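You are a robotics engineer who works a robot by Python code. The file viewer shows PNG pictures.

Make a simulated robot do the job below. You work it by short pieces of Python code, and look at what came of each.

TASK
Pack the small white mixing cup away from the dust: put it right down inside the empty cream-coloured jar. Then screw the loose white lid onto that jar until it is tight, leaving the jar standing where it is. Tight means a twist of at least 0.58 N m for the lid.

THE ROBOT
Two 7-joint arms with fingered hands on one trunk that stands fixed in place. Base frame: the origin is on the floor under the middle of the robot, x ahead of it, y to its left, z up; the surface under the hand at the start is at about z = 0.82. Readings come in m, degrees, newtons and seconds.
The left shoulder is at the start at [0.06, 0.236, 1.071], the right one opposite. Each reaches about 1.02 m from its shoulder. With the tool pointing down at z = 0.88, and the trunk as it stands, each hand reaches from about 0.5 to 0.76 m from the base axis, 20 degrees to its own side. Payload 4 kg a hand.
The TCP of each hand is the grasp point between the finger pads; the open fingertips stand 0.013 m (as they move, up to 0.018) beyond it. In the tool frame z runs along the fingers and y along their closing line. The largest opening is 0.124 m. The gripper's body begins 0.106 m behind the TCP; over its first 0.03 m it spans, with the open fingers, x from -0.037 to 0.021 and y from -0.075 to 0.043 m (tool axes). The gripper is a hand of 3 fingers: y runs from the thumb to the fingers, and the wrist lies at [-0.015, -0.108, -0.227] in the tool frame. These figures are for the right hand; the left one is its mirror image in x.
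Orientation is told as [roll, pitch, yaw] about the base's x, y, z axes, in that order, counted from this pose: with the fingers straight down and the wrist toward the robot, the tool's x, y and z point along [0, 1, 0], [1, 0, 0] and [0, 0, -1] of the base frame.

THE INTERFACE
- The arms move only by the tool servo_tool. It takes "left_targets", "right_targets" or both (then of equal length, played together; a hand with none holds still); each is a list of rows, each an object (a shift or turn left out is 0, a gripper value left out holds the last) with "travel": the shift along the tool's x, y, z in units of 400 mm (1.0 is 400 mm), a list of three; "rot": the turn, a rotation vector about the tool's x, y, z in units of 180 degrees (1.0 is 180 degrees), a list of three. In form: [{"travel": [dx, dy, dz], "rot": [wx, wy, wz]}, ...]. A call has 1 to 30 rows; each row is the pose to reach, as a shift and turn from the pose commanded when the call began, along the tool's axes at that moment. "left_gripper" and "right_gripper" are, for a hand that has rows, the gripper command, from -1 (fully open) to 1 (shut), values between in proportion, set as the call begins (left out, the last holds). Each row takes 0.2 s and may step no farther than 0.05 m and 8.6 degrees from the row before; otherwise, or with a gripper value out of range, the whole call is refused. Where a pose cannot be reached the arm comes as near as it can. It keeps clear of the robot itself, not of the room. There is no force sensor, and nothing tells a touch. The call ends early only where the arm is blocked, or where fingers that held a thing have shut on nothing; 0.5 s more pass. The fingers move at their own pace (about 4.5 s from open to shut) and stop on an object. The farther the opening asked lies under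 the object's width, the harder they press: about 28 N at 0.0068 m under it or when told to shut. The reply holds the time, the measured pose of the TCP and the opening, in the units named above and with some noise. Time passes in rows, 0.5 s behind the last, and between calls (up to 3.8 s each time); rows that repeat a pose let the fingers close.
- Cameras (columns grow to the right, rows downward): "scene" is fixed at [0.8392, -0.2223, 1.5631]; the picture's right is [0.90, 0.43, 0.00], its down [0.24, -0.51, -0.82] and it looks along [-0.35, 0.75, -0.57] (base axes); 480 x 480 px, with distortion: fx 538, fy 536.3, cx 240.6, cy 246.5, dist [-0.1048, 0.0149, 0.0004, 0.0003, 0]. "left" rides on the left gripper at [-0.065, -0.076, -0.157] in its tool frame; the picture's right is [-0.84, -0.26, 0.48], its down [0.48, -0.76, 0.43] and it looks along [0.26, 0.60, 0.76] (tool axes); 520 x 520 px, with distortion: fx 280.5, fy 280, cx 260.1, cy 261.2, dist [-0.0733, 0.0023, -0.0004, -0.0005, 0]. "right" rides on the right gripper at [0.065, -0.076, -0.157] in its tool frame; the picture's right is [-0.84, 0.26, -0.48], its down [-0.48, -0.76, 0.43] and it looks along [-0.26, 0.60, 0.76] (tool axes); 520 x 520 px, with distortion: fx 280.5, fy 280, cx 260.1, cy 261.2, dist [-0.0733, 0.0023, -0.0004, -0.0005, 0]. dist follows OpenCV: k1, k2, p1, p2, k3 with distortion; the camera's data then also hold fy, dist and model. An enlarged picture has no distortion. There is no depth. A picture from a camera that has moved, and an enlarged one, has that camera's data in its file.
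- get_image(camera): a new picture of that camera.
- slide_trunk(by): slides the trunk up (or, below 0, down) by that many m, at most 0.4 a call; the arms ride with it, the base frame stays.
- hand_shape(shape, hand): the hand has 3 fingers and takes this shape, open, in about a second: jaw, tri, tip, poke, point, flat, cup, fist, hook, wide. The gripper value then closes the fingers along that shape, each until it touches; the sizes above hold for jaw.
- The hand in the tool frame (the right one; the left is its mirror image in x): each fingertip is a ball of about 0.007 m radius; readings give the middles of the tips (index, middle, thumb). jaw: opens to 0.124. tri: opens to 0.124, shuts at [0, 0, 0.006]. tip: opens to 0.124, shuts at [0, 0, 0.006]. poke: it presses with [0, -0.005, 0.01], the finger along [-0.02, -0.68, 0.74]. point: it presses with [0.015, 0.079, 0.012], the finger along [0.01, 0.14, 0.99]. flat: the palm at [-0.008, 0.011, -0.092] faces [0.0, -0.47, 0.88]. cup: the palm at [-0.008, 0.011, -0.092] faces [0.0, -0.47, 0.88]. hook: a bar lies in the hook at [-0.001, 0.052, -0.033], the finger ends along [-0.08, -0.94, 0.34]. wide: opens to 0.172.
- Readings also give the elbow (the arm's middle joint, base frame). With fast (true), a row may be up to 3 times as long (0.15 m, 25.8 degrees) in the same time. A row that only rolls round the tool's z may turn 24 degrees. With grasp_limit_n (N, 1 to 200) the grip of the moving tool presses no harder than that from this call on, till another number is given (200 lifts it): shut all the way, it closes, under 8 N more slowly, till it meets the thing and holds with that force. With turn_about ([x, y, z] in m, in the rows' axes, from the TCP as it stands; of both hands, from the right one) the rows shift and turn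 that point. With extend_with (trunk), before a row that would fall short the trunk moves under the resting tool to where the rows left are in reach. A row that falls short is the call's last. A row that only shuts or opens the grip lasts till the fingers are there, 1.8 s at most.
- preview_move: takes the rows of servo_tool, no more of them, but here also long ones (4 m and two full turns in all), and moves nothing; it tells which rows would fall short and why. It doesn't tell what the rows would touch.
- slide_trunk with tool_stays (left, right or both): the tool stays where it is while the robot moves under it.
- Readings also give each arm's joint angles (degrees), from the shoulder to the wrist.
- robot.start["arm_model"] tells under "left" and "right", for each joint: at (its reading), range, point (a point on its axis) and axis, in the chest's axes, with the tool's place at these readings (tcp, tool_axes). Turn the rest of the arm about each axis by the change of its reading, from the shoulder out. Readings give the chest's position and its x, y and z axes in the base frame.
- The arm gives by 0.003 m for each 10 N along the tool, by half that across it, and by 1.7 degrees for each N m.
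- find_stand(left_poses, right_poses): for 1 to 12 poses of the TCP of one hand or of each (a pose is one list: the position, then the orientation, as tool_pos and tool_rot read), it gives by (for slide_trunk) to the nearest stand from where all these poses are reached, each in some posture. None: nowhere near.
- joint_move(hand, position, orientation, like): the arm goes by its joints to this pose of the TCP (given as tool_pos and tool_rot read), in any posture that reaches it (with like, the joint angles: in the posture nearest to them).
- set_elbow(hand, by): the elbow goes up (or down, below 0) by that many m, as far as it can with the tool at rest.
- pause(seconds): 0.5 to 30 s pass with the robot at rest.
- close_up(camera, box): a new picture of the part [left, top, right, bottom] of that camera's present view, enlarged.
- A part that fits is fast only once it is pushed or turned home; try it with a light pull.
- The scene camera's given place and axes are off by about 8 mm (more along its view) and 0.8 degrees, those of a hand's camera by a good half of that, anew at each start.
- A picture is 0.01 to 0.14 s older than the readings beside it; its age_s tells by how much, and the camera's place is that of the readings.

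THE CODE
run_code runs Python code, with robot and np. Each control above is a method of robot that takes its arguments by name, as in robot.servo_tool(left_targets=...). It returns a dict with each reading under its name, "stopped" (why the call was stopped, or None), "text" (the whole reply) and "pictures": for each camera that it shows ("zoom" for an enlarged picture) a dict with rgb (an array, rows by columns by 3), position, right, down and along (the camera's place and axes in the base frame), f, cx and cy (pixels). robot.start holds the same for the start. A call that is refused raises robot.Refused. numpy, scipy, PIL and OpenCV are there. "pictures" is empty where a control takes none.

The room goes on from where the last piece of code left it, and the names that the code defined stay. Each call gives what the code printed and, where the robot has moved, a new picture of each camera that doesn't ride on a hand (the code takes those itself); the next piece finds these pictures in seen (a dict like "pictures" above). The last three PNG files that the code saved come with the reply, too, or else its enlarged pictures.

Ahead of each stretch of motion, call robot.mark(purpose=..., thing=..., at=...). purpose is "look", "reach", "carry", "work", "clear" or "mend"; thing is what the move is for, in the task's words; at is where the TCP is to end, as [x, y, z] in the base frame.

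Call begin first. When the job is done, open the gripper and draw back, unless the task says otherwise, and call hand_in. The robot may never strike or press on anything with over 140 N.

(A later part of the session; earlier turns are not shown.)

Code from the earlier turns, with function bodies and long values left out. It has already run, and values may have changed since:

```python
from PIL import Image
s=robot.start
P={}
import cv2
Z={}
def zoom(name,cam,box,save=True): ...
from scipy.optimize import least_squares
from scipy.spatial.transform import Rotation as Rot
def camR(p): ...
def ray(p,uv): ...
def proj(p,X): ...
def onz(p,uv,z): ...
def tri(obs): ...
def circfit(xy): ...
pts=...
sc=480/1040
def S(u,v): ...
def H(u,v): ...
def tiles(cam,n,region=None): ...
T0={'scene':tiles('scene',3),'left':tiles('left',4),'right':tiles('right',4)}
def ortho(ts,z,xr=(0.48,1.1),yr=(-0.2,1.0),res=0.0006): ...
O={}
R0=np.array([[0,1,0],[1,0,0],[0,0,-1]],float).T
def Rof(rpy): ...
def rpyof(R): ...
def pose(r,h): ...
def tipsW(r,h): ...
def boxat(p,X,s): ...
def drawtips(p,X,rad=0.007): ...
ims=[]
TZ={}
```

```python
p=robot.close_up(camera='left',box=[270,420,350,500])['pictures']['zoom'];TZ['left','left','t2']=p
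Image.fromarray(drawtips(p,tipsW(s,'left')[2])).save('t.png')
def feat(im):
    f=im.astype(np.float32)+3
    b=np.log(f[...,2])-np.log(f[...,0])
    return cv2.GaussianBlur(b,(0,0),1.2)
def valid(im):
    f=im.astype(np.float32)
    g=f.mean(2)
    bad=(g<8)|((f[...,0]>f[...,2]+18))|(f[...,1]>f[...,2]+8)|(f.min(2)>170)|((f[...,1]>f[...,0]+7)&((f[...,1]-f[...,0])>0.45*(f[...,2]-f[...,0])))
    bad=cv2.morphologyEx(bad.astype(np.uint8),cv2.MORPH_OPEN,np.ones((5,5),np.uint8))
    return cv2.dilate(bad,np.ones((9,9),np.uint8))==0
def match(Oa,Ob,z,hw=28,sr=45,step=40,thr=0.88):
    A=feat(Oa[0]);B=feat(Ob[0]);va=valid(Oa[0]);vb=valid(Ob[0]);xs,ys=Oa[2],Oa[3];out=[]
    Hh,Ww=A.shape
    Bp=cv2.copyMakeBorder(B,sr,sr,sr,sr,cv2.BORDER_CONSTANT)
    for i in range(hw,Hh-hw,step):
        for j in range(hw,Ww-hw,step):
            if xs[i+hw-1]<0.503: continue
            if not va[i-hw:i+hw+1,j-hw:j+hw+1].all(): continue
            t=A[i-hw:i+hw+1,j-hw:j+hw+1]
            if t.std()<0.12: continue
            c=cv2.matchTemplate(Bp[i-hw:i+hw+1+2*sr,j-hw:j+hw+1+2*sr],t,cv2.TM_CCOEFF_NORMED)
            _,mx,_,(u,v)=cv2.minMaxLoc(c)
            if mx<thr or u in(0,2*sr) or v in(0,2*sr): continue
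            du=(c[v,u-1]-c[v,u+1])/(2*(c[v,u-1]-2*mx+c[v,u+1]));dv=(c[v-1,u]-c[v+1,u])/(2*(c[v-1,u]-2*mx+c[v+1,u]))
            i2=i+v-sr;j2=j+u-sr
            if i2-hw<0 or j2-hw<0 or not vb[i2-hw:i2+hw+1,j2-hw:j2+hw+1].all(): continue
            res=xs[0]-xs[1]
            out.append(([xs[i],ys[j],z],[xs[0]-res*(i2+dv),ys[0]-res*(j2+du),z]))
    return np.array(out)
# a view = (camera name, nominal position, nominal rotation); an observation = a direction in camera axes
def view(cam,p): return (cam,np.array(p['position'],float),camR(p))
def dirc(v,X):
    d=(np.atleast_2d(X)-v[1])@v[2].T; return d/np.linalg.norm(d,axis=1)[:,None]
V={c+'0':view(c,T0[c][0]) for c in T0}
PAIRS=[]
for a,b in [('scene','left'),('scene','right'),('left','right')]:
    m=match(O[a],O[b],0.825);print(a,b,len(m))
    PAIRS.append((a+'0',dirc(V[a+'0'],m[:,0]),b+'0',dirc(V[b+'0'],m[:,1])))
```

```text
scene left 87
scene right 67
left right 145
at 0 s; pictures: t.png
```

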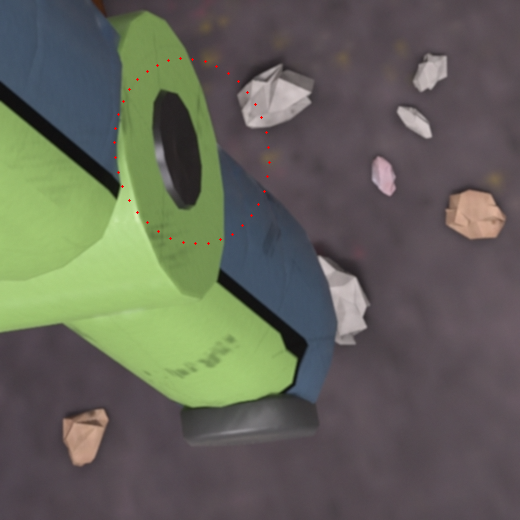

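```python
CI={'scene':0,'left':1,'right':2}
KNOWN=[] # (view, direction in camera axes, world point, sigma)
def addknown(cam,p,uv,X,sig):
    v=view(cam,p); KNOWN.append((v,ray(p,uv)[0]@v[2].T,np.array(X),sig))
tl=tipsW(s,'left');tr=tipsW(s,'right')
addknown('scene',TZ['left','scene','f'],(229,229),tl[0],0.0015)
addknown('scene',TZ['left','scene','t'],(248,214),tl[2],0.0015)
addknown('scene',TZ['right','scene','f'],(208,252),tr[1],0.0015)
addknown('scene',TZ['right','scene','t'],(188,208),tr[2],0.0015)
addknown('left',TZ['left','left','f'],(328,213),tl[0],0.0015)
addknown('left',TZ['left','left','f'],(190,298),tl[1],0.0015)
addknown('left',TZ['left','left','t2'],(245,315),tl[2],0.0025)
addknown('right',TZ['right','right','f'],(222,275),tr[0],0.0015)
addknown('right',TZ['right','right','f'],(350,347),tr[1],0.0015)
addknown('right',TZ['right','right','t'],(295,325),tr[2],0.0025)
def corr(v,x):
    k=6*CI[v[0]]
    return v[1]+x[k:k+3]@v[2], Rot.from_rotvec(x[k+3:k+6]).as_matrix()@v[2]
def hit(v,d,x,z):
    o,R=corr(v,x);w=d@R;return o+w*((z-o[2])/w[:,2])[:,None]
def resid(x,split=False):
    r=[]
    for c,k in CI.items():
        f=1 if c=='scene' else 0.6
        r.append(x[6*k:6*k+6]/(f*np.array([.006,.006,.012,.012,.012,.012])))
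    r.append([(x[18]-0.82)/0.01])
    pr=[]
    for a,da,b,db in PAIRS:
        e=(hit(V[a],da,x,x[18])-hit(V[b],db,x,x[18]))[:,:2];pr.append(e)
        r.append(e.ravel()/0.001*min(1,np.sqrt(60/len(e))))
    kr=[]
    for v,d,X,sig in KNOWN:
        o,R=corr(v,x);w=d@R;e=(X-o)-w*((X-o)@w);kr.append(e);r.append(e/sig)
    if split: return pr,kr
    return np.concatenate(r)
def solve():
    global XC
    x0=np.zeros(19);x0[18]=0.825
    o=least_squares(resid,x0,loss='soft_l1',x_scale=0.01);XC=o.x
    sd=np.sqrt(np.diag(np.linalg.inv(o.jac.T@o.jac)))
    for c,k in CI.items(): print(c,XC[6*k:6*k+3]*1000,np.degrees(XC[6*k+3:6*k+6]),'sd',sd[6*k:6*k+3]*1000)
    print('table',XC[18],sd[18])
    pr,kr=resid(XC,True)
    print([(a,b,round(1000*np.median(np.linalg.norm(e,axis=1)),2)) for (a,_,b,_),e in zip(PAIRS,pr)])
    print(np.linalg.norm(kr,axis=1)*1000)
solve()
def fix(cam,p):
    o,R=corr(view(cam,p),XC);q=dict(p);q['position']=o;q['right'],q['down'],q['along']=R;return q
CN={'s':'scene','l':'left','r':'right'}
for k in pts:
    for z in ([0.83,0.84,0.85] if 'lid' in k else [0.92,0.94,0.96]):
        print(k,z,np.array(circfit(onz(fix(CN[k[0]],Z[k]),pts[k],z))))
```

```text
scene [-0.3261  1.5478 -0.6415] [0.2777 0.0054 0.1286] sd [1.92   1.2048 2.5328]
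left [-0.1311 -0.1689 18.1866] [ 0.0519  0.266  -0.0552] sd [0.9649 1.0038 1.1531]
right [-1.5538 -3.7766 -1.6862] [-0.3684  0.2208 -0.0298] sd [0.9517 0.8988 1.3117]
table 0.8215613805807573 0.001579159767950629
[('scene0', 'left0', np.float64(0.13)), ('scene0', 'right0', np.float64(0.15)), ('left0', 'right0', np.float64(0.25))]
[0.6825 0.3448 0.4302 0.1307 0.377  1.3191 1.0474 0.3871 0.0924 1.1861]
s_jar 0.92 [0.5656 0.5507 0.0506 0.001 ]
s_jar 0.94 [0.5741 0.5266 0.049  0.0009]
s_jar 0.96 [0.5827 0.5025 0.0475 0.0009]
l_jar 0.92 [0.5965 0.5199 0.0516 0.0003]
l_jar 0.94 [0.5833 0.5167 0.0491 0.0003]
l_jar 0.96 [0.57   0.5136 0.0466 0.0003]
s_lid 0.83 [0.6287 0.334  0.0503 0.0003]
s_lid 0.84 [0.6315 0.3264 0.0496 0.0002]
s_lid 0.85 [0.6344 0.3188 0.0489 0.0002]
l_lid 0.83 [0.6323 0.3291 0.0504 0.0003]
l_lid 0.84 [0.6262 0.3316 0.0494 0.0003]
l_lid 0.85 [0.62   0.3342 0.0484 0.0003]
r_lid 0.83 [0.6312 0.3321 0.0503 0.0003]
r_lid 0.84 [0.6276 0.3282 0.0493 0.0003]
r_lid 0.85 [0.624  0.3244 0.0484 0.0003]
s_cup 0.92 [0.7592 0.6286 0.0395 0.0003]
s_cup 0.94 [0.7617 0.6021 0.0383 0.0003]
s_cup 0.96 [0.7642 0.5755 0.0371 0.0003]
at 0 s; pictures: none, as the robot has not moved
```

```python
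from scipy.ndimage import map_coordinates, gaussian_filter1d
def circ(c,r,z,t): return np.c_[c[0]+r*np.cos(t),c[1]+r*np.sin(t),np.full(len(t),z)]
def edges(p,c,r,z,t,w=0.003,sign=-1):
    g=p['rgb'].astype(float).mean(2);out=[]
    rr=np.linspace(r-w,r+w,121)
    for a in t:
        uv=proj(p,np.c_[c[0]+rr*np.cos(a),c[1]+rr*np.sin(a),np.full(len(rr),z)])
        if uv.min()<1 or uv.max()>g.shape[0]-2: continue
        v=map_coordinates(g,[uv[:,1],uv[:,0]],order=1);d=sign*gaussian_filter1d(v,2,order=1)
        out.append(uv[np.argmax(d)])
    return np.array(out)
def away(p,c): d=np.array(c[:2])-p['position'][:2]; return np.arctan2(d[1],d[0])
def drawc(p,cs,scale=2,im=None):
    if im is None: im=cv2.resize(p['rgb'],None,fx=scale,fy=scale,interpolation=cv2.INTER_CUBIC)
    for c,r,z in cs:
        for q in proj(p,circ(c,r,z,np.linspace(0,2*np.pi,90))):
            cv2.circle(im,(int(round((q[0]+.5)*scale-.5)),int(round((q[1]+.5)*scale-.5))),1,(255,0,0),-1)
    return im
F={k:fix(CN[k[0]],Z[k]) for k in Z}
zt=XC[18]
p=F['s_cup']
bp=[(117,342),(124,366),(146,388),(180,406),(235,417),(275,412),(300,398),(311,383)]
cb=circfit(onz(p,bp,zt));print('cup bottom',cb)
a=away(p,cb);e=edges(p,cb,cb[2],zt,a+np.pi+np.linspace(-1.3,1.3,40),0.002);cb=circfit(onz(p,e,zt));print(cb)
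c=circfit(onz(p,pts['s_cup'],0.92));e=edges(p,c,c[2],0.92,a+np.linspace(-1.5,1.5,50),0.002)
for z in [0.91,0.915,0.92,0.925]: print(z,np.array(circfit(onz(p,e,z))))
for k in ['s_jar','l_jar']:
    p=F[k];c=(0.5777,0.5155);a=away(p,c)
    e=edges(p,c,0.048,0.949,a+np.linspace(-1.45,1.45,50),0.003)
    for z in [0.945,0.95]: print(k,z,np.array(circfit(onz(p,e,z))))
Image.fromarray(drawc(F['s_jar'],[((0.5777,0.5155),0.048,0.949),((0.5777,0.5155),0.0525,0.93),((0.5777,0.5155),0.0525,zt+0.008)])).save('a.png')
Image.fromarray(drawc(F['l_jar'],[((0.5777,0.5155),0.048,0.949),((0.5777,0.5155),0.0525,0.93),((0.5777,0.5155),0.0525,zt+0.008)])).save('b.png')
Image.fromarray(drawc(F['s_lid'],[((0.63,0.3305),0.050,0.8345),((0.63,0.3305),0.0515,zt)])).save('c.png')
```

```text
cup bottom (np.float64(0.7577779119448822), np.float64(0.6401403086862324), np.float64(0.03396258338807323), np.float64(0.00024299214051750153))
(np.float64(0.757792269489623), np.float64(0.6403419488453223), np.float64(0.033927512621744864), np.float64(9.616123319926336e-05))
0.91 [0.7576 0.642  0.0399 0.0001]
0.915 [0.7582 0.6353 0.0396 0.0001]
0.92 [0.7589 0.6287 0.0393 0.0001]
0.925 [0.7595 0.6221 0.039  0.0001]
s_jar 0.945 [0.5758 0.5207 0.0481 0.0001]
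s_jar 0.95 [0.578  0.5147 0.0477 0.0001]
l_jar 0.945 [0.5801 0.5163 0.0485 0.0001]
l_jar 0.95 [0.5768 0.5155 0.0478 0.0001]
at 0 s; pictures: a.png, b.png, c.png
```

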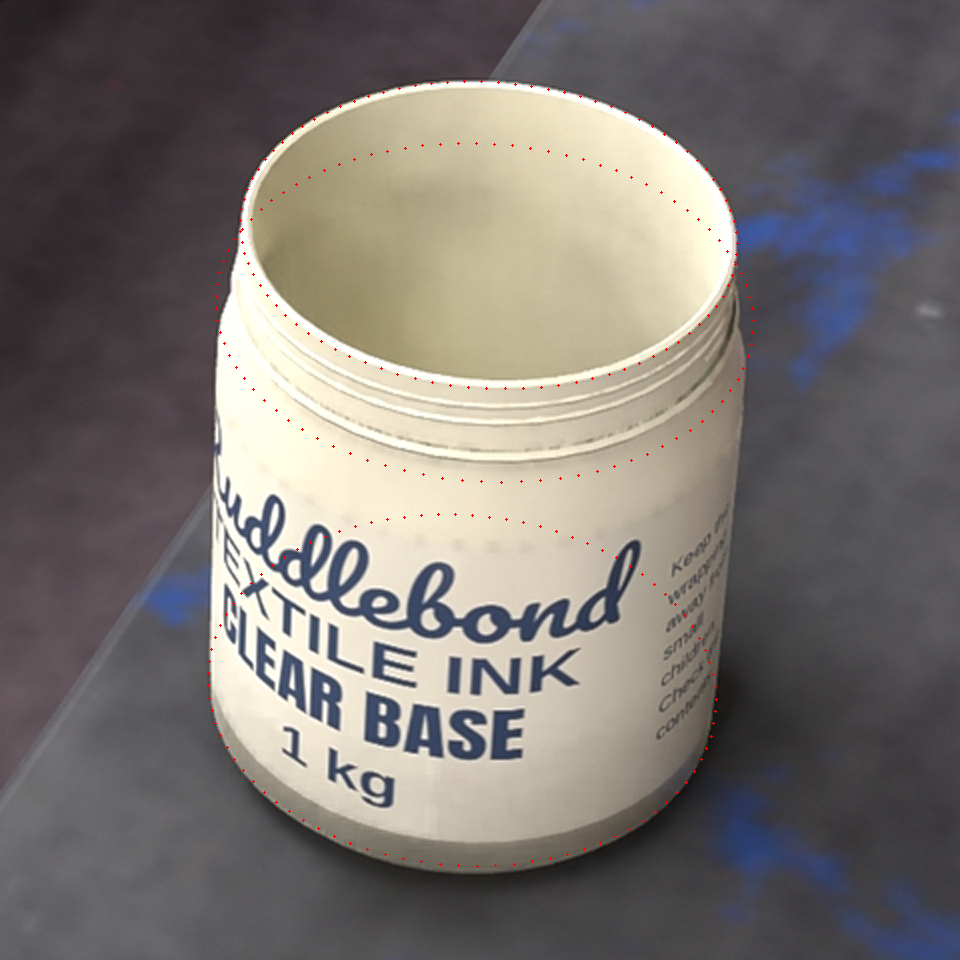

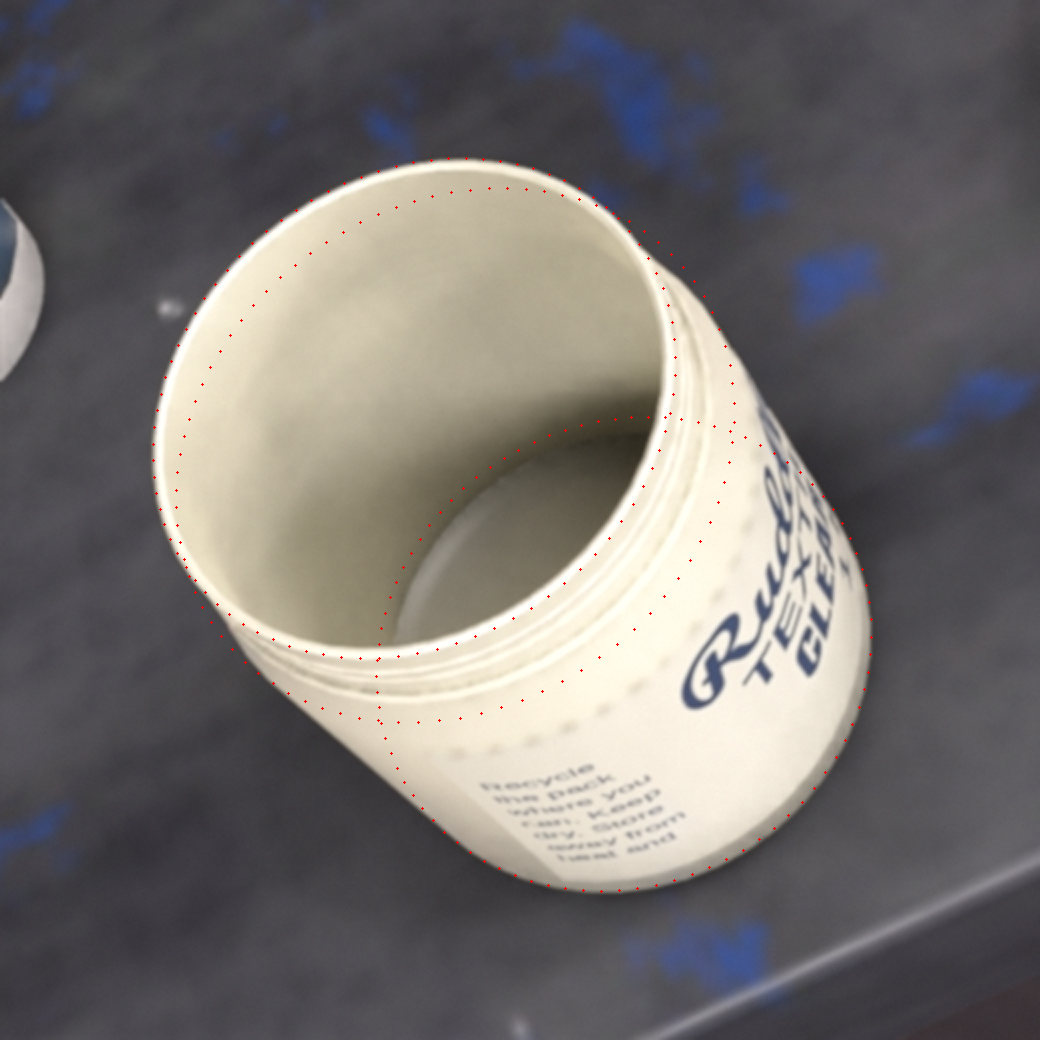

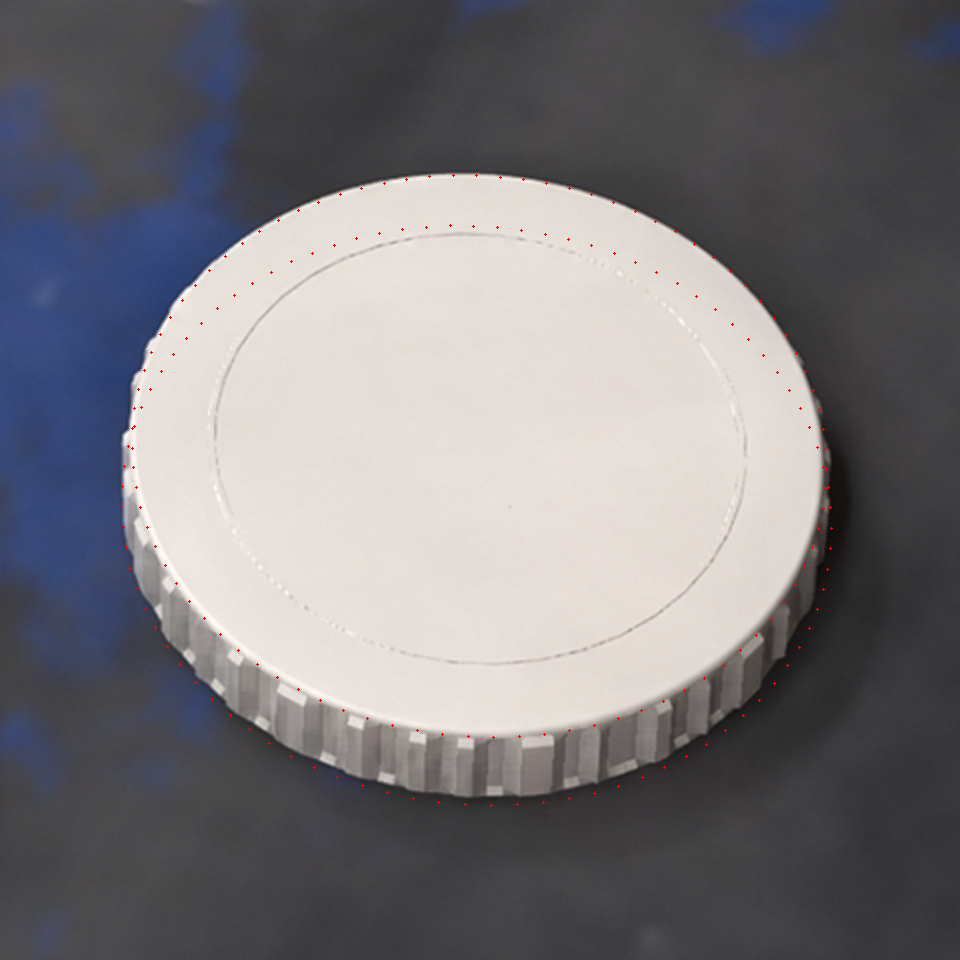

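```python
def big(p,sc=2): return cv2.resize(p['rgb'],None,fx=sc,fy=sc,interpolation=cv2.INTER_CUBIC)
def grid(p,pos,R,x=0,sc=2,ys=np.arange(-0.10,0.101,0.02),zs=np.arange(-0.14,0.021,0.02)):
    im=big(p,sc)
    for y in ys:
        for z in zs:
            q=(proj(p,pos+R@np.array([x,y,z]))[0]+.5)*sc-.5
            cv2.circle(im,(int(q[0]),int(q[1])),4 if abs(y)<1e-6 and abs(z)<1e-6 else 2,(255,0,0),-1)
    return im
p=fix('scene',zoom('s_lh','scene',[130,40,255,165],False));F['s_lh']=p
Image.fromarray(grid(p,*pose(s,'left'))).save('a.png')
p=fix('scene',zoom('s_rh','scene',[0,190,180,370],False));F['s_rh']=p
Image.fromarray(grid(p,*pose(s,'right'))).save('b.png')
p=fix('scene',zoom('s_jr','scene',[250,250,316,316],False));F['s_jr']=p
Image.fromarray(drawc(p,[((0.5776,0.5155),0.046,0.9493)])).save('c.png')
```

```text
s_lh (480, 480, 3) {'position': array([ 0.8392, -0.2223,  1.5631]), 'right': array([0.9046, 0.4263, 0.    ]), 'down': array([ 0.241 , -0.5115, -0.8248]), 'along': array([-0.3516,  0.7461, -0.5654]), 'f': 1992.2, 'cx': 422.1, 'cy': 783.5, 'age_s': 0.11}
s_rh (480, 480, 3) {'position': array([ 0.8392, -0.2223,  1.5631]), 'right': array([0.9046, 0.4263, 0.    ]), 'down': array([ 0.241 , -0.5115, -0.8248]), 'along': array([-0.3516,  0.7461, -0.5654]), 'f': 1383.7, 'cx': 636.1, 'cy': 150.9, 'age_s': 0.11}
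s_jr (480, 480, 3) {'position': array([ 0.8392, -0.2223,  1.5631]), 'right': array([0.9046, 0.4263, 0.    ]), 'down': array([ 0.241 , -0.5115, -0.8248]), 'along': array([-0.3516,  0.7461, -0.5654]), 'f': 3885.4, 'cx': -67.1, 'cy': -25.1, 'age_s': 0.11}
at 0 s; pictures: a.png, b.png, c.png
```

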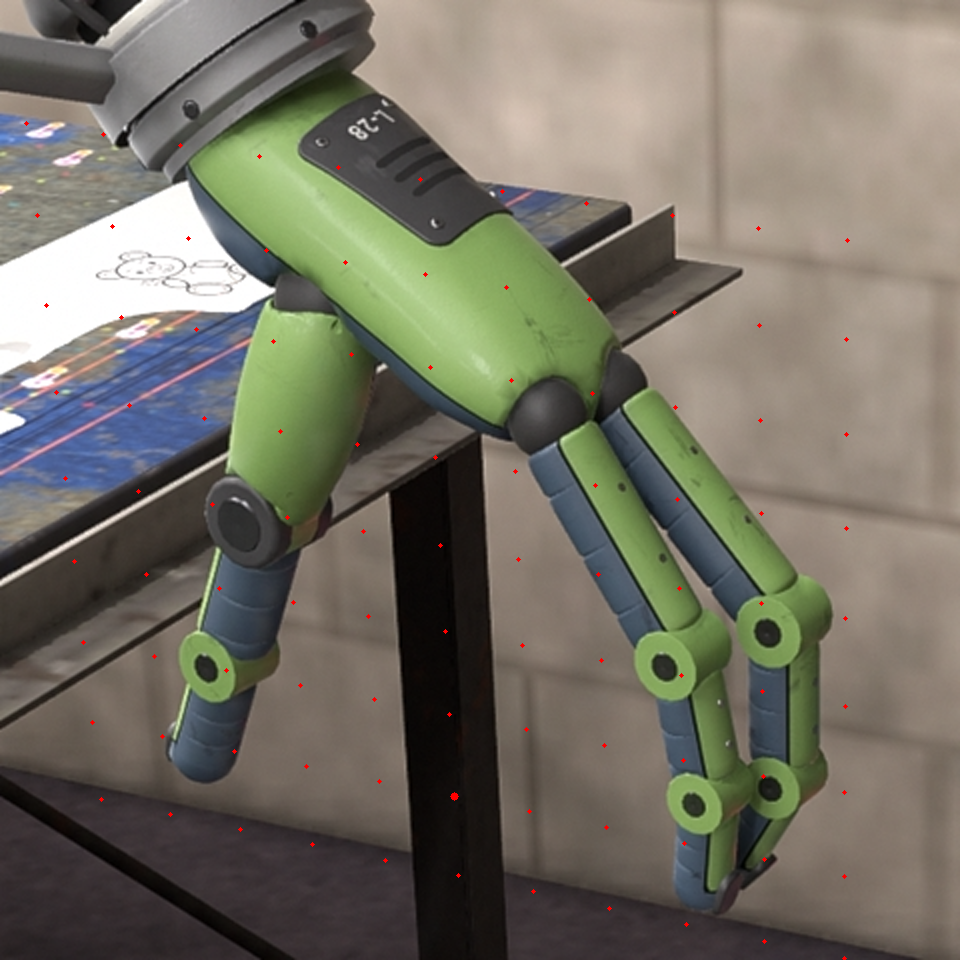

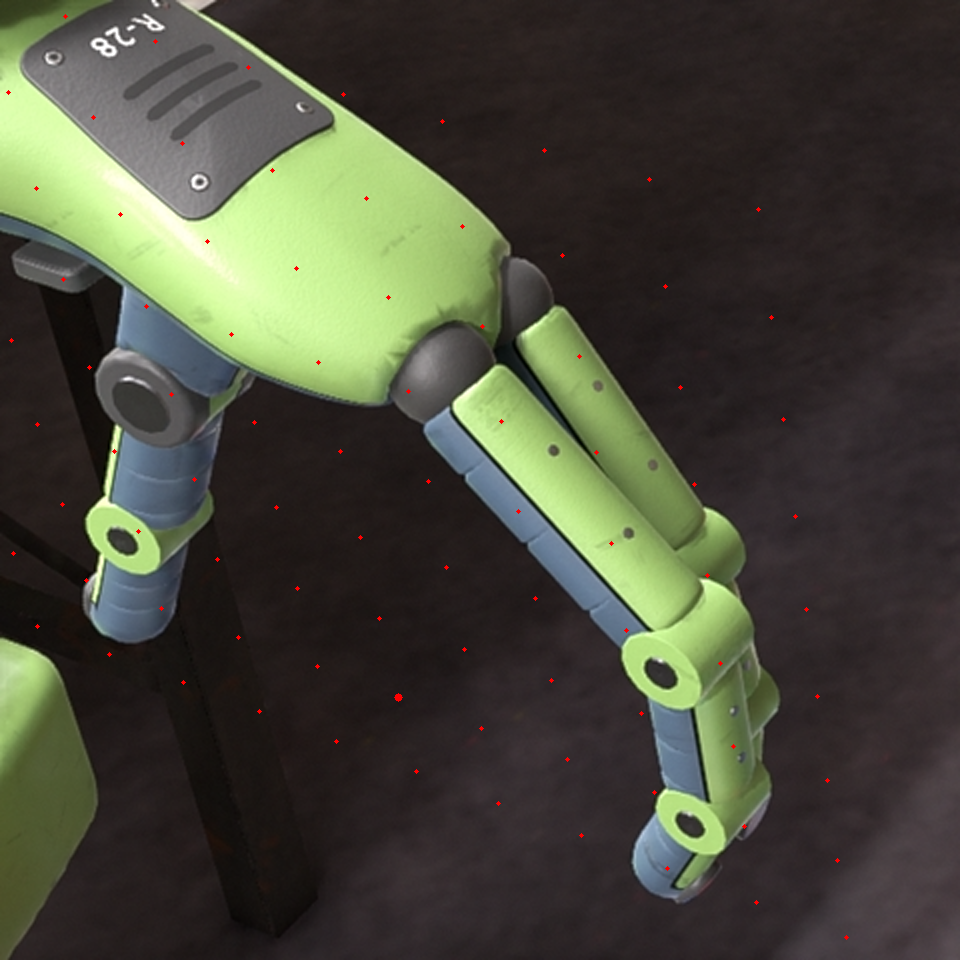

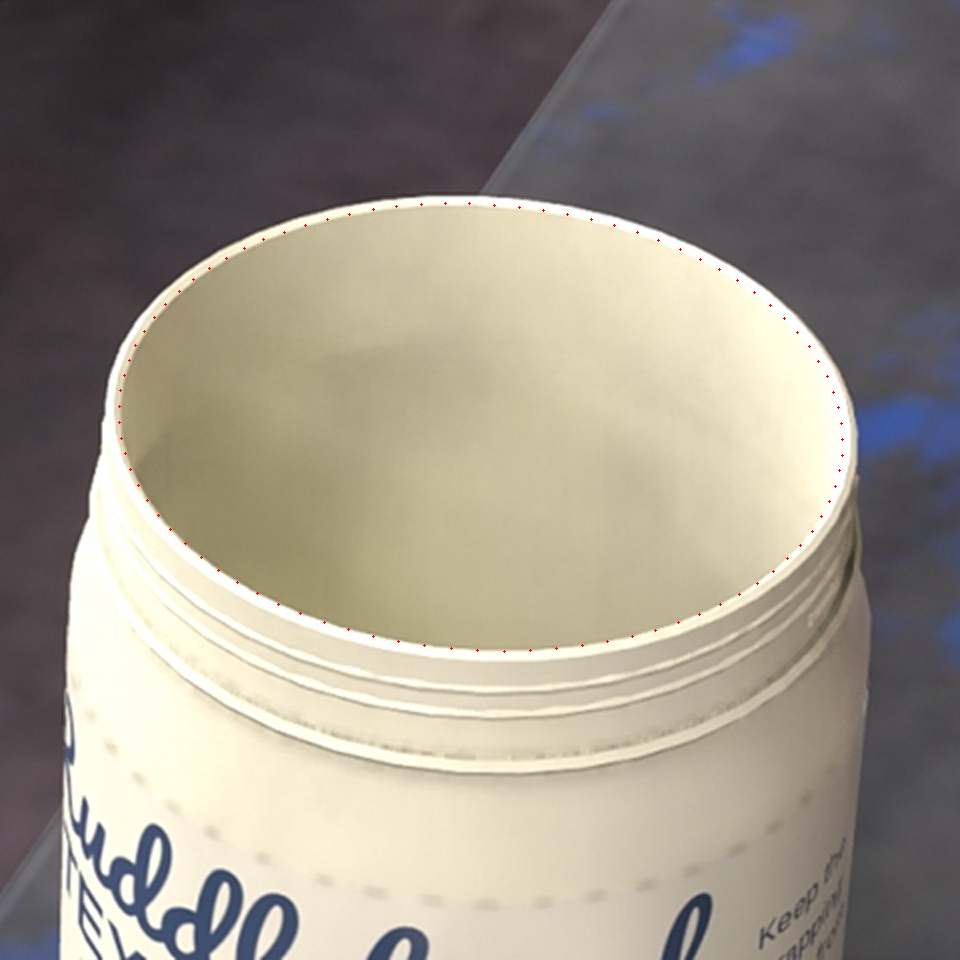

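```python
def onx(p,uv,pos,R,x,sc=2):
    d=ray(p,(np.array(uv)+.5)/sc-.5)[0]@R;o=(p['position']-pos)@R
    return o+d*(x-o[0])/d[0]
pl,Rl=pose(s,'left')
for n,uv,x in [('tCMC',(305,300),0),('tMCP',(238,525),-0.012),('tIP',(205,668),-0.009),('ttip',(204,750),0),('iMCP',(548,415),-0.008),('iPIP',(662,668),-0.017),('iDIP',(692,805),-0.016),('itip',(706,880),-0.008),('mMCP',(612,382),0.015),('mPIP',(767,633),0.003),('mDIP',(769,789),0.002)]:
    print(n,onx(F['s_lh'],uv,pl,Rl,x))
pr,Rr=pose(s,'right')
for n,uv,x in [('tMCP',(141,405),-0.012),('tIP',(122,542),-0.009),('mMCP',(443,373),-0.015),('mPIP',(658,673),-0.021),('mDIP',(689,823),-0.018)]:
    print(n,onx(F['s_rh'],uv,pr,Rr,x))
# mirrored triangulation
def tri2(uvl,uvr):
    A=np.zeros((3,3));b=np.zeros(3)
    for p,uv,(pos,R),m in [(F['s_lh'],uvl,(pl,Rl),[1,1,1]),(F['s_rh'],uvr,(pr,Rr),[-1,1,1])]:
        d=ray(p,(np.array(uv)+.5)/2-.5)[0]@R*m;o=(p['position']-pos)@R*m
        M=np.eye(3)-np.outer(d,d);A+=M;b+=M@o
    return np.linalg.solve(A,b)
print(tri2((548,415),(505,300)),tri2((612,382),(443,373)))
AM=s['arm_model']
def fk(h,q,chest=np.array([0.0012,0.0009,1.0723]),pts=False):
    m=AM[h];R=np.eye(3);t=np.zeros(3);J=[]
    for i in range(7):
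        a=np.array(m['axis'][i]);a/=np.linalg.norm(a);p=np.array(m['point'][i])
        J.append(R@p+t)
        Ri=Rot.from_rotvec(a*np.radians(q[i]-m['at'][i])).as_matrix()
        t=t+R@(p-Ri@p);R=R@Ri
    C=np.array(s['chest axes']).T
    P_=chest+C@(R@np.array(m['tcp'])+t);Rt=C@R@np.array(m['tool_axes']).T
    if pts: return P_,Rt,chest+np.array(J)@C.T
    return P_,Rt
print(fk('left',s['left_joint angles'],pts=True))
```

```text
tCMC [ 0.     -0.031  -0.1104]
tMCP [-0.012  -0.0453 -0.0614]
tIP [-0.009  -0.0598 -0.024 ]
ttip [ 0.     -0.0685  0.0013]
iMCP [-0.008   0.0333 -0.0968]
iPIP [-0.017   0.0642 -0.0487]
iDIP [-0.016   0.0704 -0.0178]
itip [-0.008   0.0694  0.0037]
mMCP [ 0.015   0.0366 -0.0976]
mPIP [ 0.003   0.0797 -0.0522]
mDIP [ 0.002   0.0804 -0.0164]
tMCP [-0.012  -0.0334 -0.0679]
tIP [-0.009  -0.0537 -0.0264]
mMCP [-0.015   0.0442 -0.1016]
mPIP [-0.021   0.0842 -0.0566]
mDIP [-0.018   0.0829 -0.0186]
[-0.0109  0.0353 -0.0976] [ 0.0109  0.0395 -0.0984]
(array([0.3897, 0.5146, 1.1862]), array([[ 0.0013,  1.    , -0.0002],
       [ 1.    , -0.0013, -0.0005],
       [-0.0005, -0.0002, -1.    ]]), array([[ 0.0603,  0.1765,  0.9109],
       [ 0.0603,  0.2355,  1.0726],
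       [ 0.0234,  0.257 ,  1.184 ],
       [-0.0315,  0.3306,  1.4497],
       [ 0.0687,  0.4046,  1.4626],
       [ 0.2822,  0.53  ,  1.4129],
       [ 0.3243,  0.5298,  1.357 ]]))
at 0 s; pictures: none, as the robot has not moved
```

```python
from scipy.spatial.transform import Slerp
from scipy.interpolate import CubicSpline
CMD={'left':(np.array(s['left_tool_pos']),Rof([0,0,0])),'right':(np.array(s['right_tool_pos']),Rof([0,0,0]))}
LAST=s
def rows(h,poses,base=None):
    p0,Rb=base or CMD[h]
    return [{'travel':[float(a) for a in Rb.T@(p-p0)/0.4],'rot':[float(a) for a in Rot.from_matrix(Rb.T@R).as_rotvec()/np.pi]} for p,R in poses]
def bez(cp,u):
    cp=[np.array(c,float) for c in cp]
    while len(cp)>1: cp=[a*(1-u)+b*u for a,b in zip(cp,cp[1:])]
    return cp[0]
def ease(n,a=0.3):
    t=(np.arange(2000)+.5)/2000;v=np.minimum(1,np.minimum(t,1-t)/a);v=np.sin(v*np.pi/2)**1.5
    c=np.r_[0,np.cumsum(v)];c/=c[-1];return np.interp(np.arange(1,n+1)/n,np.linspace(0,1,2001),c)
def path(h,cps,R1=None,n=None,vmax=0.042,wmax=7.5,base=None,rend=1.0):
    p0,Ra=base or CMD[h];R1=Ra if R1 is None else R1
    uu=np.linspace(0,1,300);C=np.array([bez([p0]+list(cps),u) for u in uu]);L=np.r_[0,np.cumsum(np.linalg.norm(np.diff(C,axis=0),axis=1))]+uu*1e-9
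    rv=Rot.from_matrix(R1@Ra.T).as_rotvec();ang=np.degrees(np.linalg.norm(rv))
    if n is None:
        n=2
        while np.diff(np.r_[0,ease(n)]).max()*max(L[-1]/vmax,ang/rend/wmax)>1: n+=1
    return [(np.array([np.interp(e*L[-1],L,C[:,k]) for k in range(3)]),Rot.from_rotvec(rv*min(1,e/rend)).as_matrix()@Ra) for e in ease(n)]
def gv(w): return float(1-2*w/0.124)
def show(r,hs=('left','right')):
    print('t',r['clock'],'stopped',r['stopped'],'chest z',r['chest position'][2])
    for h in hs:
        p,R=pose(r,h)
        print(h,p,r[h+'_tool_rot'],'err mm',(p-CMD[h][0])*1000,'deg',np.degrees(Rot.from_matrix(R@CMD[h][1].T).as_rotvec()).round(2),'w',r[h+'_gripper_width'])
        print('   tips',r[h+'_fingertips'],'q',r[h+'_joint angles'],'elbow',r[h+'_elbow'])
def go(left=None,right=None,quiet=False,**kw):
    global LAST
    a=dict(kw)
    if left: a['left_targets']=rows('left',left)
    if right: a['right_targets']=rows('right',right)
    r=robot.servo_tool(**a)
    if left: CMD['left']=left[-1]
    if right: CMD['right']=right[-1]
    LAST=r
    if r['stopped']: print(r['text'])
    if not quiet: show(r,[h for h,x in(('left',left),('right',right)) if x])
    return r
def Rside(head,pitch=0):
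    a=np.radians(head);z=np.array([np.cos(a),np.sin(a),0]);x=np.array([0,0,1.]);y=np.cross(z,x)
    return Rot.from_rotvec(-y*np.radians(pitch)).as_matrix()@np.c_[x,y,z]
JAR=np.array([0.5776,0.5155]);CUP=np.array([0.7578,0.6403]);LID=np.array([0.630,0.331])
print(robot.preview_move(left_targets=rows('left',[(np.array([0.747,0.635,0.96]),Rof([0,0,28])),(np.array([0.747,0.635,0.865]),Rof([0,0,28])),(np.array([0.747,0.635,1.03]),Rof([0,0,28])),(np.array([0.567,0.51,1.03]),Rof([0,0,28])),(np.array([0.567,0.51,0.87]),Rof([0,0,28]))]))['text'])
for head in [45,60,75]:
  for pit in [0,15]:
    R=Rside(head,pit);pj=np.r_[JAR,0.885]+0.012*R[:,2]
    print(head,pit,R[:,2],rpyof(R),robot.preview_move(right_targets=rows('right',[(pj-0.1*R[:,2],R),(pj,R)])))
```

```text
every row is in reach
left fingertips at the last pose, as now bent (base frame): [[0.63, 0.535, 0.867], [0.622, 0.55, 0.867], [0.505, 0.477, 0.87]]
45 0 [0.7071 0.7071 0.    ] [ 90.   0. -45.] {'stopped': None, 'text': 'right hand would fall short: row 1, 2 (row 1: joint 5, 7 at its end (1 is at the shoulder); short by 0.125 m and 25.0 degrees; another posture of the arm reaches the last pose; with extend_with the robot looks for a place from which the rows are in reach)\nright fingertips at the last pose, as now bent (base frame): [[0.637, 0.477, 0.893], [0.637, 0.477, 0.876], [0.537, 0.572, 0.885]]', 'right hand would fall short': 'row 1, 2 (row 1: joint 5, 7 at its end (1 is at the shoulder); short by 0.125 m and 25.0 degrees; another posture of the arm reaches the last pose; with extend_with the robot looks for a place from which the rows are in reach)', 'right fingertips at the last pose, as now bent (base frame)': [[0.637, 0.477, 0.893], [0.637, 0.477, 0.876], [0.537, 0.572, 0.885]], 'pictures': {}}
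45 15 [ 0.683   0.683  -0.2588] [ 75.   0. -45.] {'stopped': None, 'text': 'right hand would fall short: row 1, 2 (row 1: joint 5, 7 at its end (1 is at the shoulder); short by 0.055 m and 11.0 degrees; another posture of the arm reaches the last pose; with extend_with the robot looks for a place from which the rows are in reach)\nright fingertips at the last pose, as now bent (base frame): [[0.638, 0.478, 0.889], [0.635, 0.475, 0.872], [0.537, 0.572, 0.882]]', 'right hand would fall short': 'row 1, 2 (row 1: joint 5, 7 at its end (1 is at the shoulder); short by 0.055 m and 11.0 degrees; another posture of the arm reaches the last pose; with extend_with the robot looks for a place from which the rows are in reach)', 'right fingertips at the last pose, as now bent (base frame)': [[0.638, 0.478, 0.889], [0.635, 0.475, 0.872], [0.537, 0.572, 0.882]], 'pictures': {}}
60 0 [0.5   0.866 0.   ] [ 90.   0. -30.] {'stopped': None, 'text': 'every row is in reach\nright fingertips at the last pose, as now bent (base frame): [[0.645, 0.494, 0.893], [0.645, 0.494, 0.876], [0.524, 0.56, 0.885]]', 'every row is in reach': '', 'right fingertips at the last pose, as now bent (base frame)': [[0.645, 0.494, 0.893], [0.645, 0.494, 0.876], [0.524, 0.56, 0.885]], 'pictures': {}}
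60 15 [ 0.483   0.8365 -0.2588] [ 75.   0. -30.] {'stopped': None, 'text': 'every row is in reach\nright fingertips at the last pose, as now bent (base frame): [[0.645, 0.495, 0.889], [0.643, 0.491, 0.872], [0.523, 0.56, 0.882]]', 'every row is in reach': '', 'right fingertips at the last pose, as now bent (base frame)': [[0.645, 0.495, 0.889], [0.643, 0.491, 0.872], [0.523, 0.56, 0.882]], 'pictures': {}}
75 0 [0.2588 0.9659 0.    ] [ 90.   0. -15.] {'stopped': None, 'text': 'every row is in reach\nright fingertips at the last pose, as now bent (base frame): [[0.647, 0.512, 0.893], [0.647, 0.512, 0.876], [0.513, 0.545, 0.885]]', 'every row is in reach': '', 'right fingertips at the last pose, as now bent (base frame)': [[0.647, 0.512, 0.893], [0.647, 0.512, 0.876], [0.513, 0.545, 0.885]], 'pictures': {}}
75 15 [ 0.25    0.933  -0.2588] [ 75.   0. -15.] {'stopped': None, 'text': 'every row is in reach\nright fingertips at the last pose, as now bent (base frame): [[0.648, 0.514, 0.889], [0.647, 0.509, 0.872], [0.513, 0.545, 0.882]]', 'every row is in reach': '', 'right fingertips at the last pose, as now bent (base frame)': [[0.648, 0.514, 0.889], [0.647, 0.509, 0.872], [0.513, 0.545, 0.882]], 'pictures': {}}
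at 0 s; pictures: scene
```

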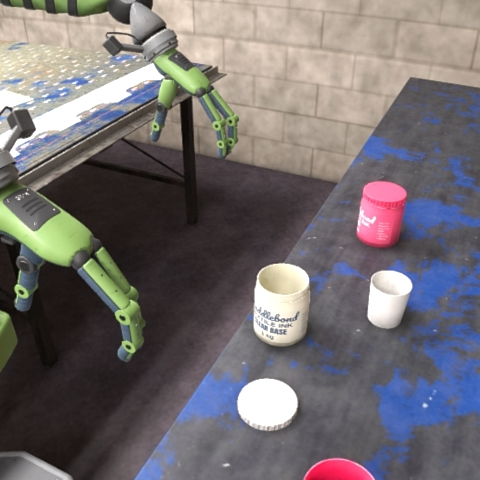

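```python
robot.mark(purpose='reach',thing='small white mixing cup',at=[0.748,0.635,0.868])
r=robot.hand_shape(shape='tip',hand='left');show(r,['left'])
r=go(left=path('left',[(0.735,0.63,1.15),(0.748,0.635,0.942)],Rof([0,0,28]),n=20),left_gripper=gv(0.013))
p=fix('scene',zoom('s_lh1','scene',boxat(P['scene'],[0.74,0.635,0.98],120),False));F['s_lh1']=p
Image.fromarray(grid(p,*pose(r,'left'))).save('a.png')
p=robot.get_image(camera='left')['pictures']['left'];Image.fromarray(big(p)).save('b.png')
```

```text
t 0.9 stopped None chest z 1.0723
left [0.39   0.5159 1.1831] [-0.1, 0.2, 0.0] err mm [-0.5  0.1 -0.2] deg [-0.1  0.2  0. ] w 0.1236
   tips [[0.0004, 0.0693, 0.0052], [0.0097, -0.0071, -0.0553], [0.0002, -0.0689, 0.0018]] q [26.1, -20.1, -6.7, 110.8, 4.7, 48.3, -41.8] elbow [-0.0316, 0.3324, 1.4503]
t 6.2 stopped None chest z 1.0708
left [0.7468 0.6346 0.9451] [-0.1, 0.1, 27.8] err mm [-1.2 -0.4  3.1] deg [-0.14  0.04 -0.2 ] w 0.0095
   tips [[0.0003, 0.0132, 0.0051], [0.0089, -0.0076, -0.0567], [-0.0016, -0.0121, 0.0079]] q [21.2, 41.0, -11.9, 64.3, -12.6, 28.5, 3.3] elbow [0.3244, 0.4371, 1.2887]
s_lh1 (480, 480, 3) {'position': array([ 0.8392, -0.2223,  1.5631]), 'right': array([0.9046, 0.4263, 0.    ]), 'down': array([ 0.241 , -0.5115, -0.8248]), 'along': array([-0.3516,  0.7461, -0.5654]), 'f': 2093.0, 'cx': -337.0, 'cy': 202.3, 'age_s': 0.092}
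at 6 s; pictures: scene, a.png, b.png
```

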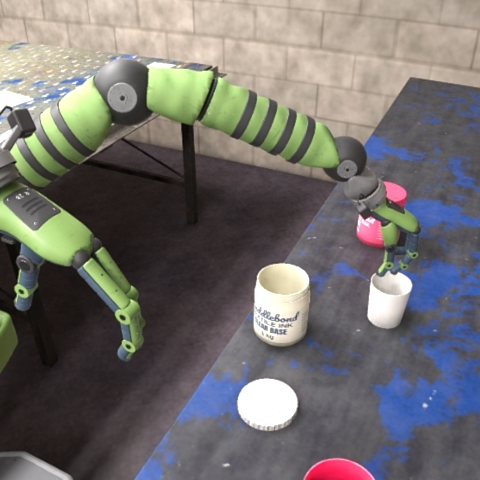

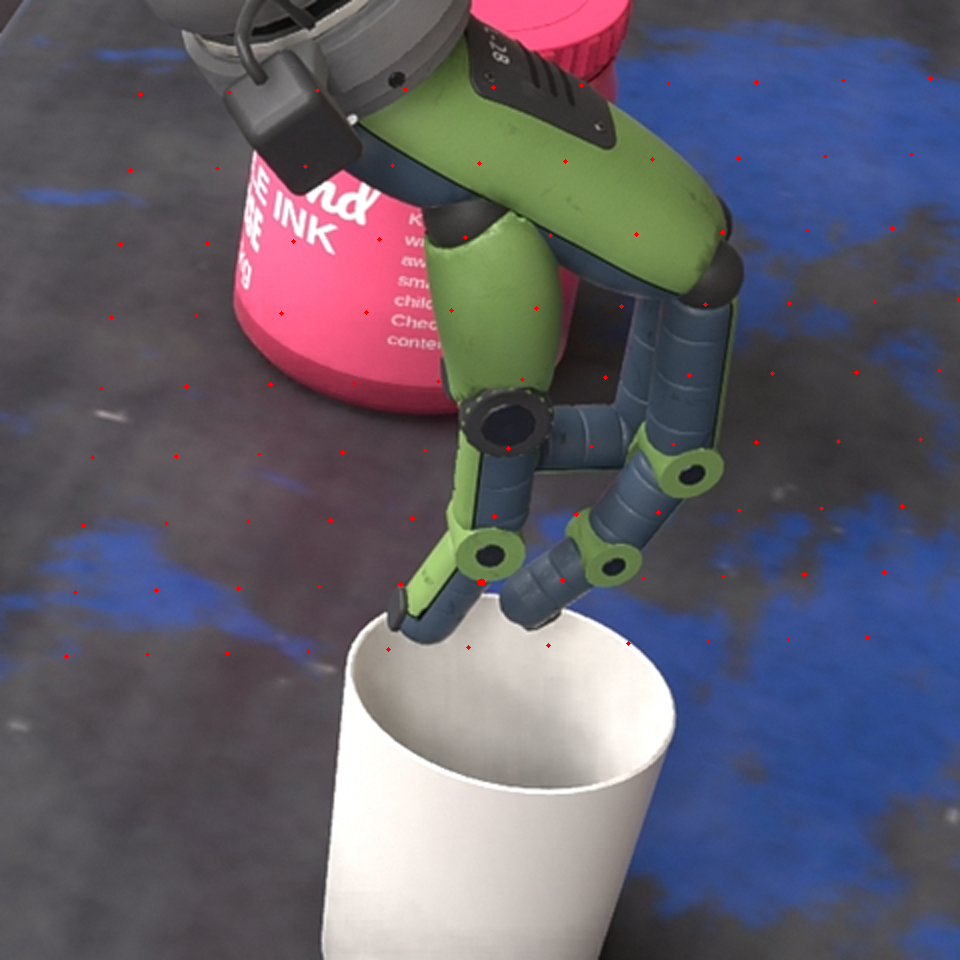

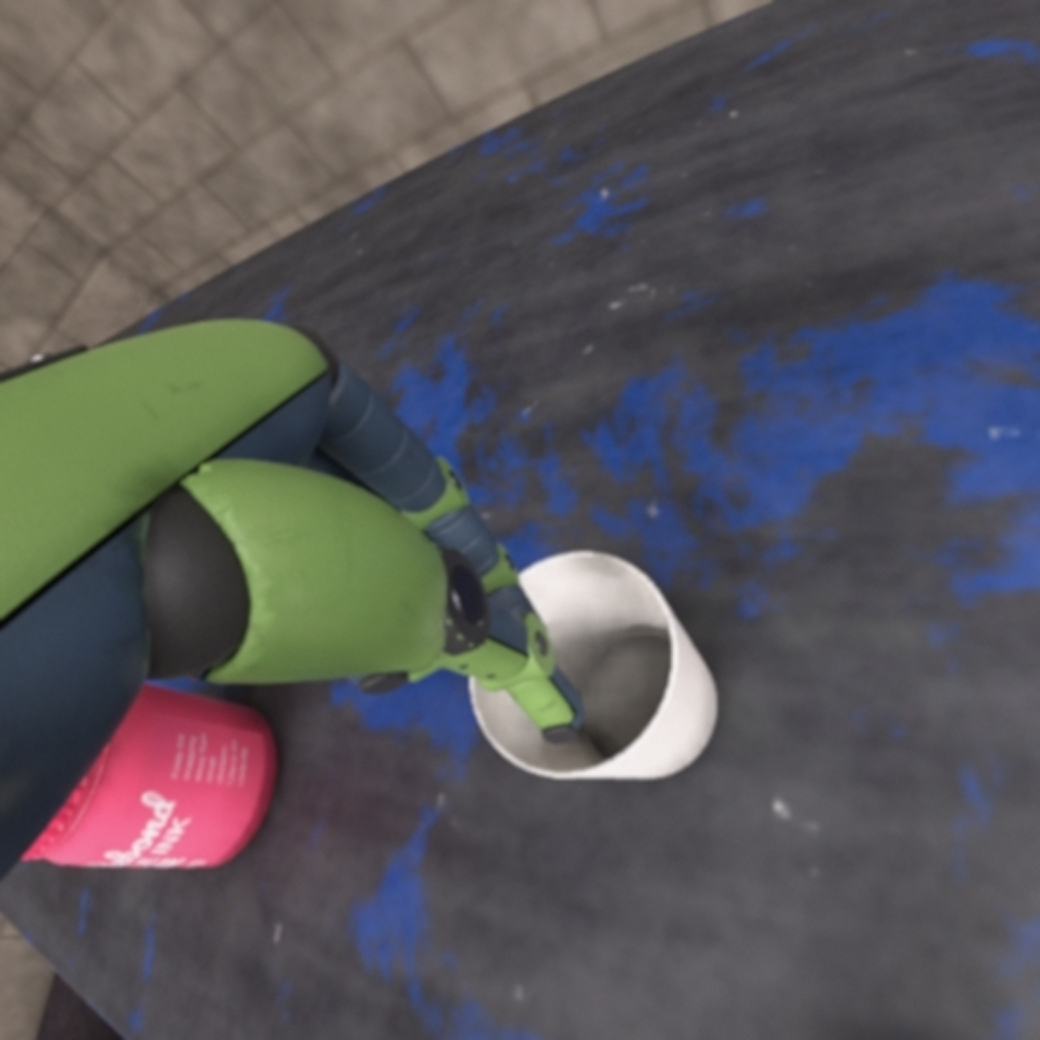

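```python
CAMT={}
for h in ['left','right']:
    pp,RR=pose(s,h);q=s['pictures'][h];CAMT[h]=(RR.T@(q['position']-pp),camR(q)@RR);print(h,CAMT[h])
def toolfromcam(h,p):
    R=camR(p).T@CAMT[h][1];return p['position']-R@CAMT[h][0],R
pL=robot.get_image(camera='left')['pictures']['left'];pl,Rl=toolfromcam('left',pL);print(pl,rpyof(Rl))
def addview(name,cam,refs=('scene',),n=4):
    ts=tiles(cam,n);o=ortho(ts,0.825);V[name]=view(cam,ts[0])
    for a in refs:
        m=match(O[a],o,0.825);print(name,a,len(m))
        if len(m)>8: PAIRS.append((a+'0',dirc(V[a+'0'],m[:,0]),name,dirc(V[name],m[:,1])))
addview('left1','left',('scene','left'))
p=Z['s_lh1'];tl=tipsW(LAST,'left')
p=zoom('s_t1','scene',boxat(P['scene'],[0.76,0.64,0.97],66),False)
Image.fromarray(cv2.resize(drawtips(fix('scene',p),tl),None,fx=2,fy=2)).save('a.png')
solve()
for n,uv,x in [('tCMC',(462,228),-0.004),('tMCP',(507,425),-0.014),('tIP',(490,555),-0.010),('ttip',(428,616),-0.001),('tnail',(388,615),-0.001),('iMCP',(708,272),-0.011),('iPIP',(691,474),-0.014),('iDIP',(613,566),-0.010),('itip',(527,600),0),('mPIP',(645,432),0.011)]:
    print(n,onx(fix('scene',Z['s_lh1']),uv,pl,Rl,x))
```

```text
left (array([-0.0651, -0.0753, -0.1576]), array([[-0.8374, -0.2559,  0.483 ],
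       [ 0.4831, -0.7601,  0.4347],
       [ 0.2559,  0.5973,  0.7601]]))
right (array([ 0.0643, -0.0768, -0.1569]), array([[-0.8366,  0.2578, -0.4833],
       [-0.4846, -0.7598,  0.4334],
       [-0.2555,  0.5968,  0.7606]]))
[0.7478 0.6327 0.9447] [-0.153   0.0104 27.695 ]
left1 scene 63
left1 left 55
s_t1 (480, 480, 3) {'position': array([ 0.8392, -0.2223,  1.5631]), 'right': array([0.9046, 0.4263, 0.    ]), 'down': array([ 0.241 , -0.5115, -0.8248]), 'along': array([-0.3516,  0.7461, -0.5654]), 'f': 3801.0, 'cx': -876.7, 'cy': 136.0, 'age_s': 0.092}
scene [-3.0497  1.0079 -1.4011] [ 0.3109 -0.2684  0.0485] sd [1.3742 0.9267 1.42  ]
left [-0.266   0.05   19.3165] [-0.1112  0.3204 -0.2081] sd [0.6572 0.7644 0.7669]
right [-2.7992 -3.2413 -1.2104] [-0.3789  0.1078 -0.2641] sd [0.8721 0.8758 1.0924]
table 0.8213129012270568 0.000857853306619544
[('scene0', 'left0', np.float64(0.19)), ('scene0', 'right0', np.float64(0.17)), ('left0', 'right0', np.float64(0.28)), ('scene0', 'left1', np.float64(0.26)), ('left0', 'left1', np.float64(0.33))]
[1.0862 2.4037 0.629  0.6547 0.5353 1.6926 0.2608 1.184  0.9301 2.057 ]
tCMC [-0.004  -0.0207 -0.1065]
tMCP [-0.014  -0.005  -0.0581]
tIP [-0.01   -0.0013 -0.0172]
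ttip [-0.001  -0.0101  0.0079]
tnail [-0.001  -0.0201  0.0072]
iMCP [-0.011   0.0359 -0.0976]
iPIP [-0.014   0.0415 -0.0426]
iDIP [-0.01    0.0294 -0.0129]
itip [0.     0.0142 0.0045]
mPIP [ 0.011   0.0392 -0.0374]
at 6 s; pictures: a.png
```

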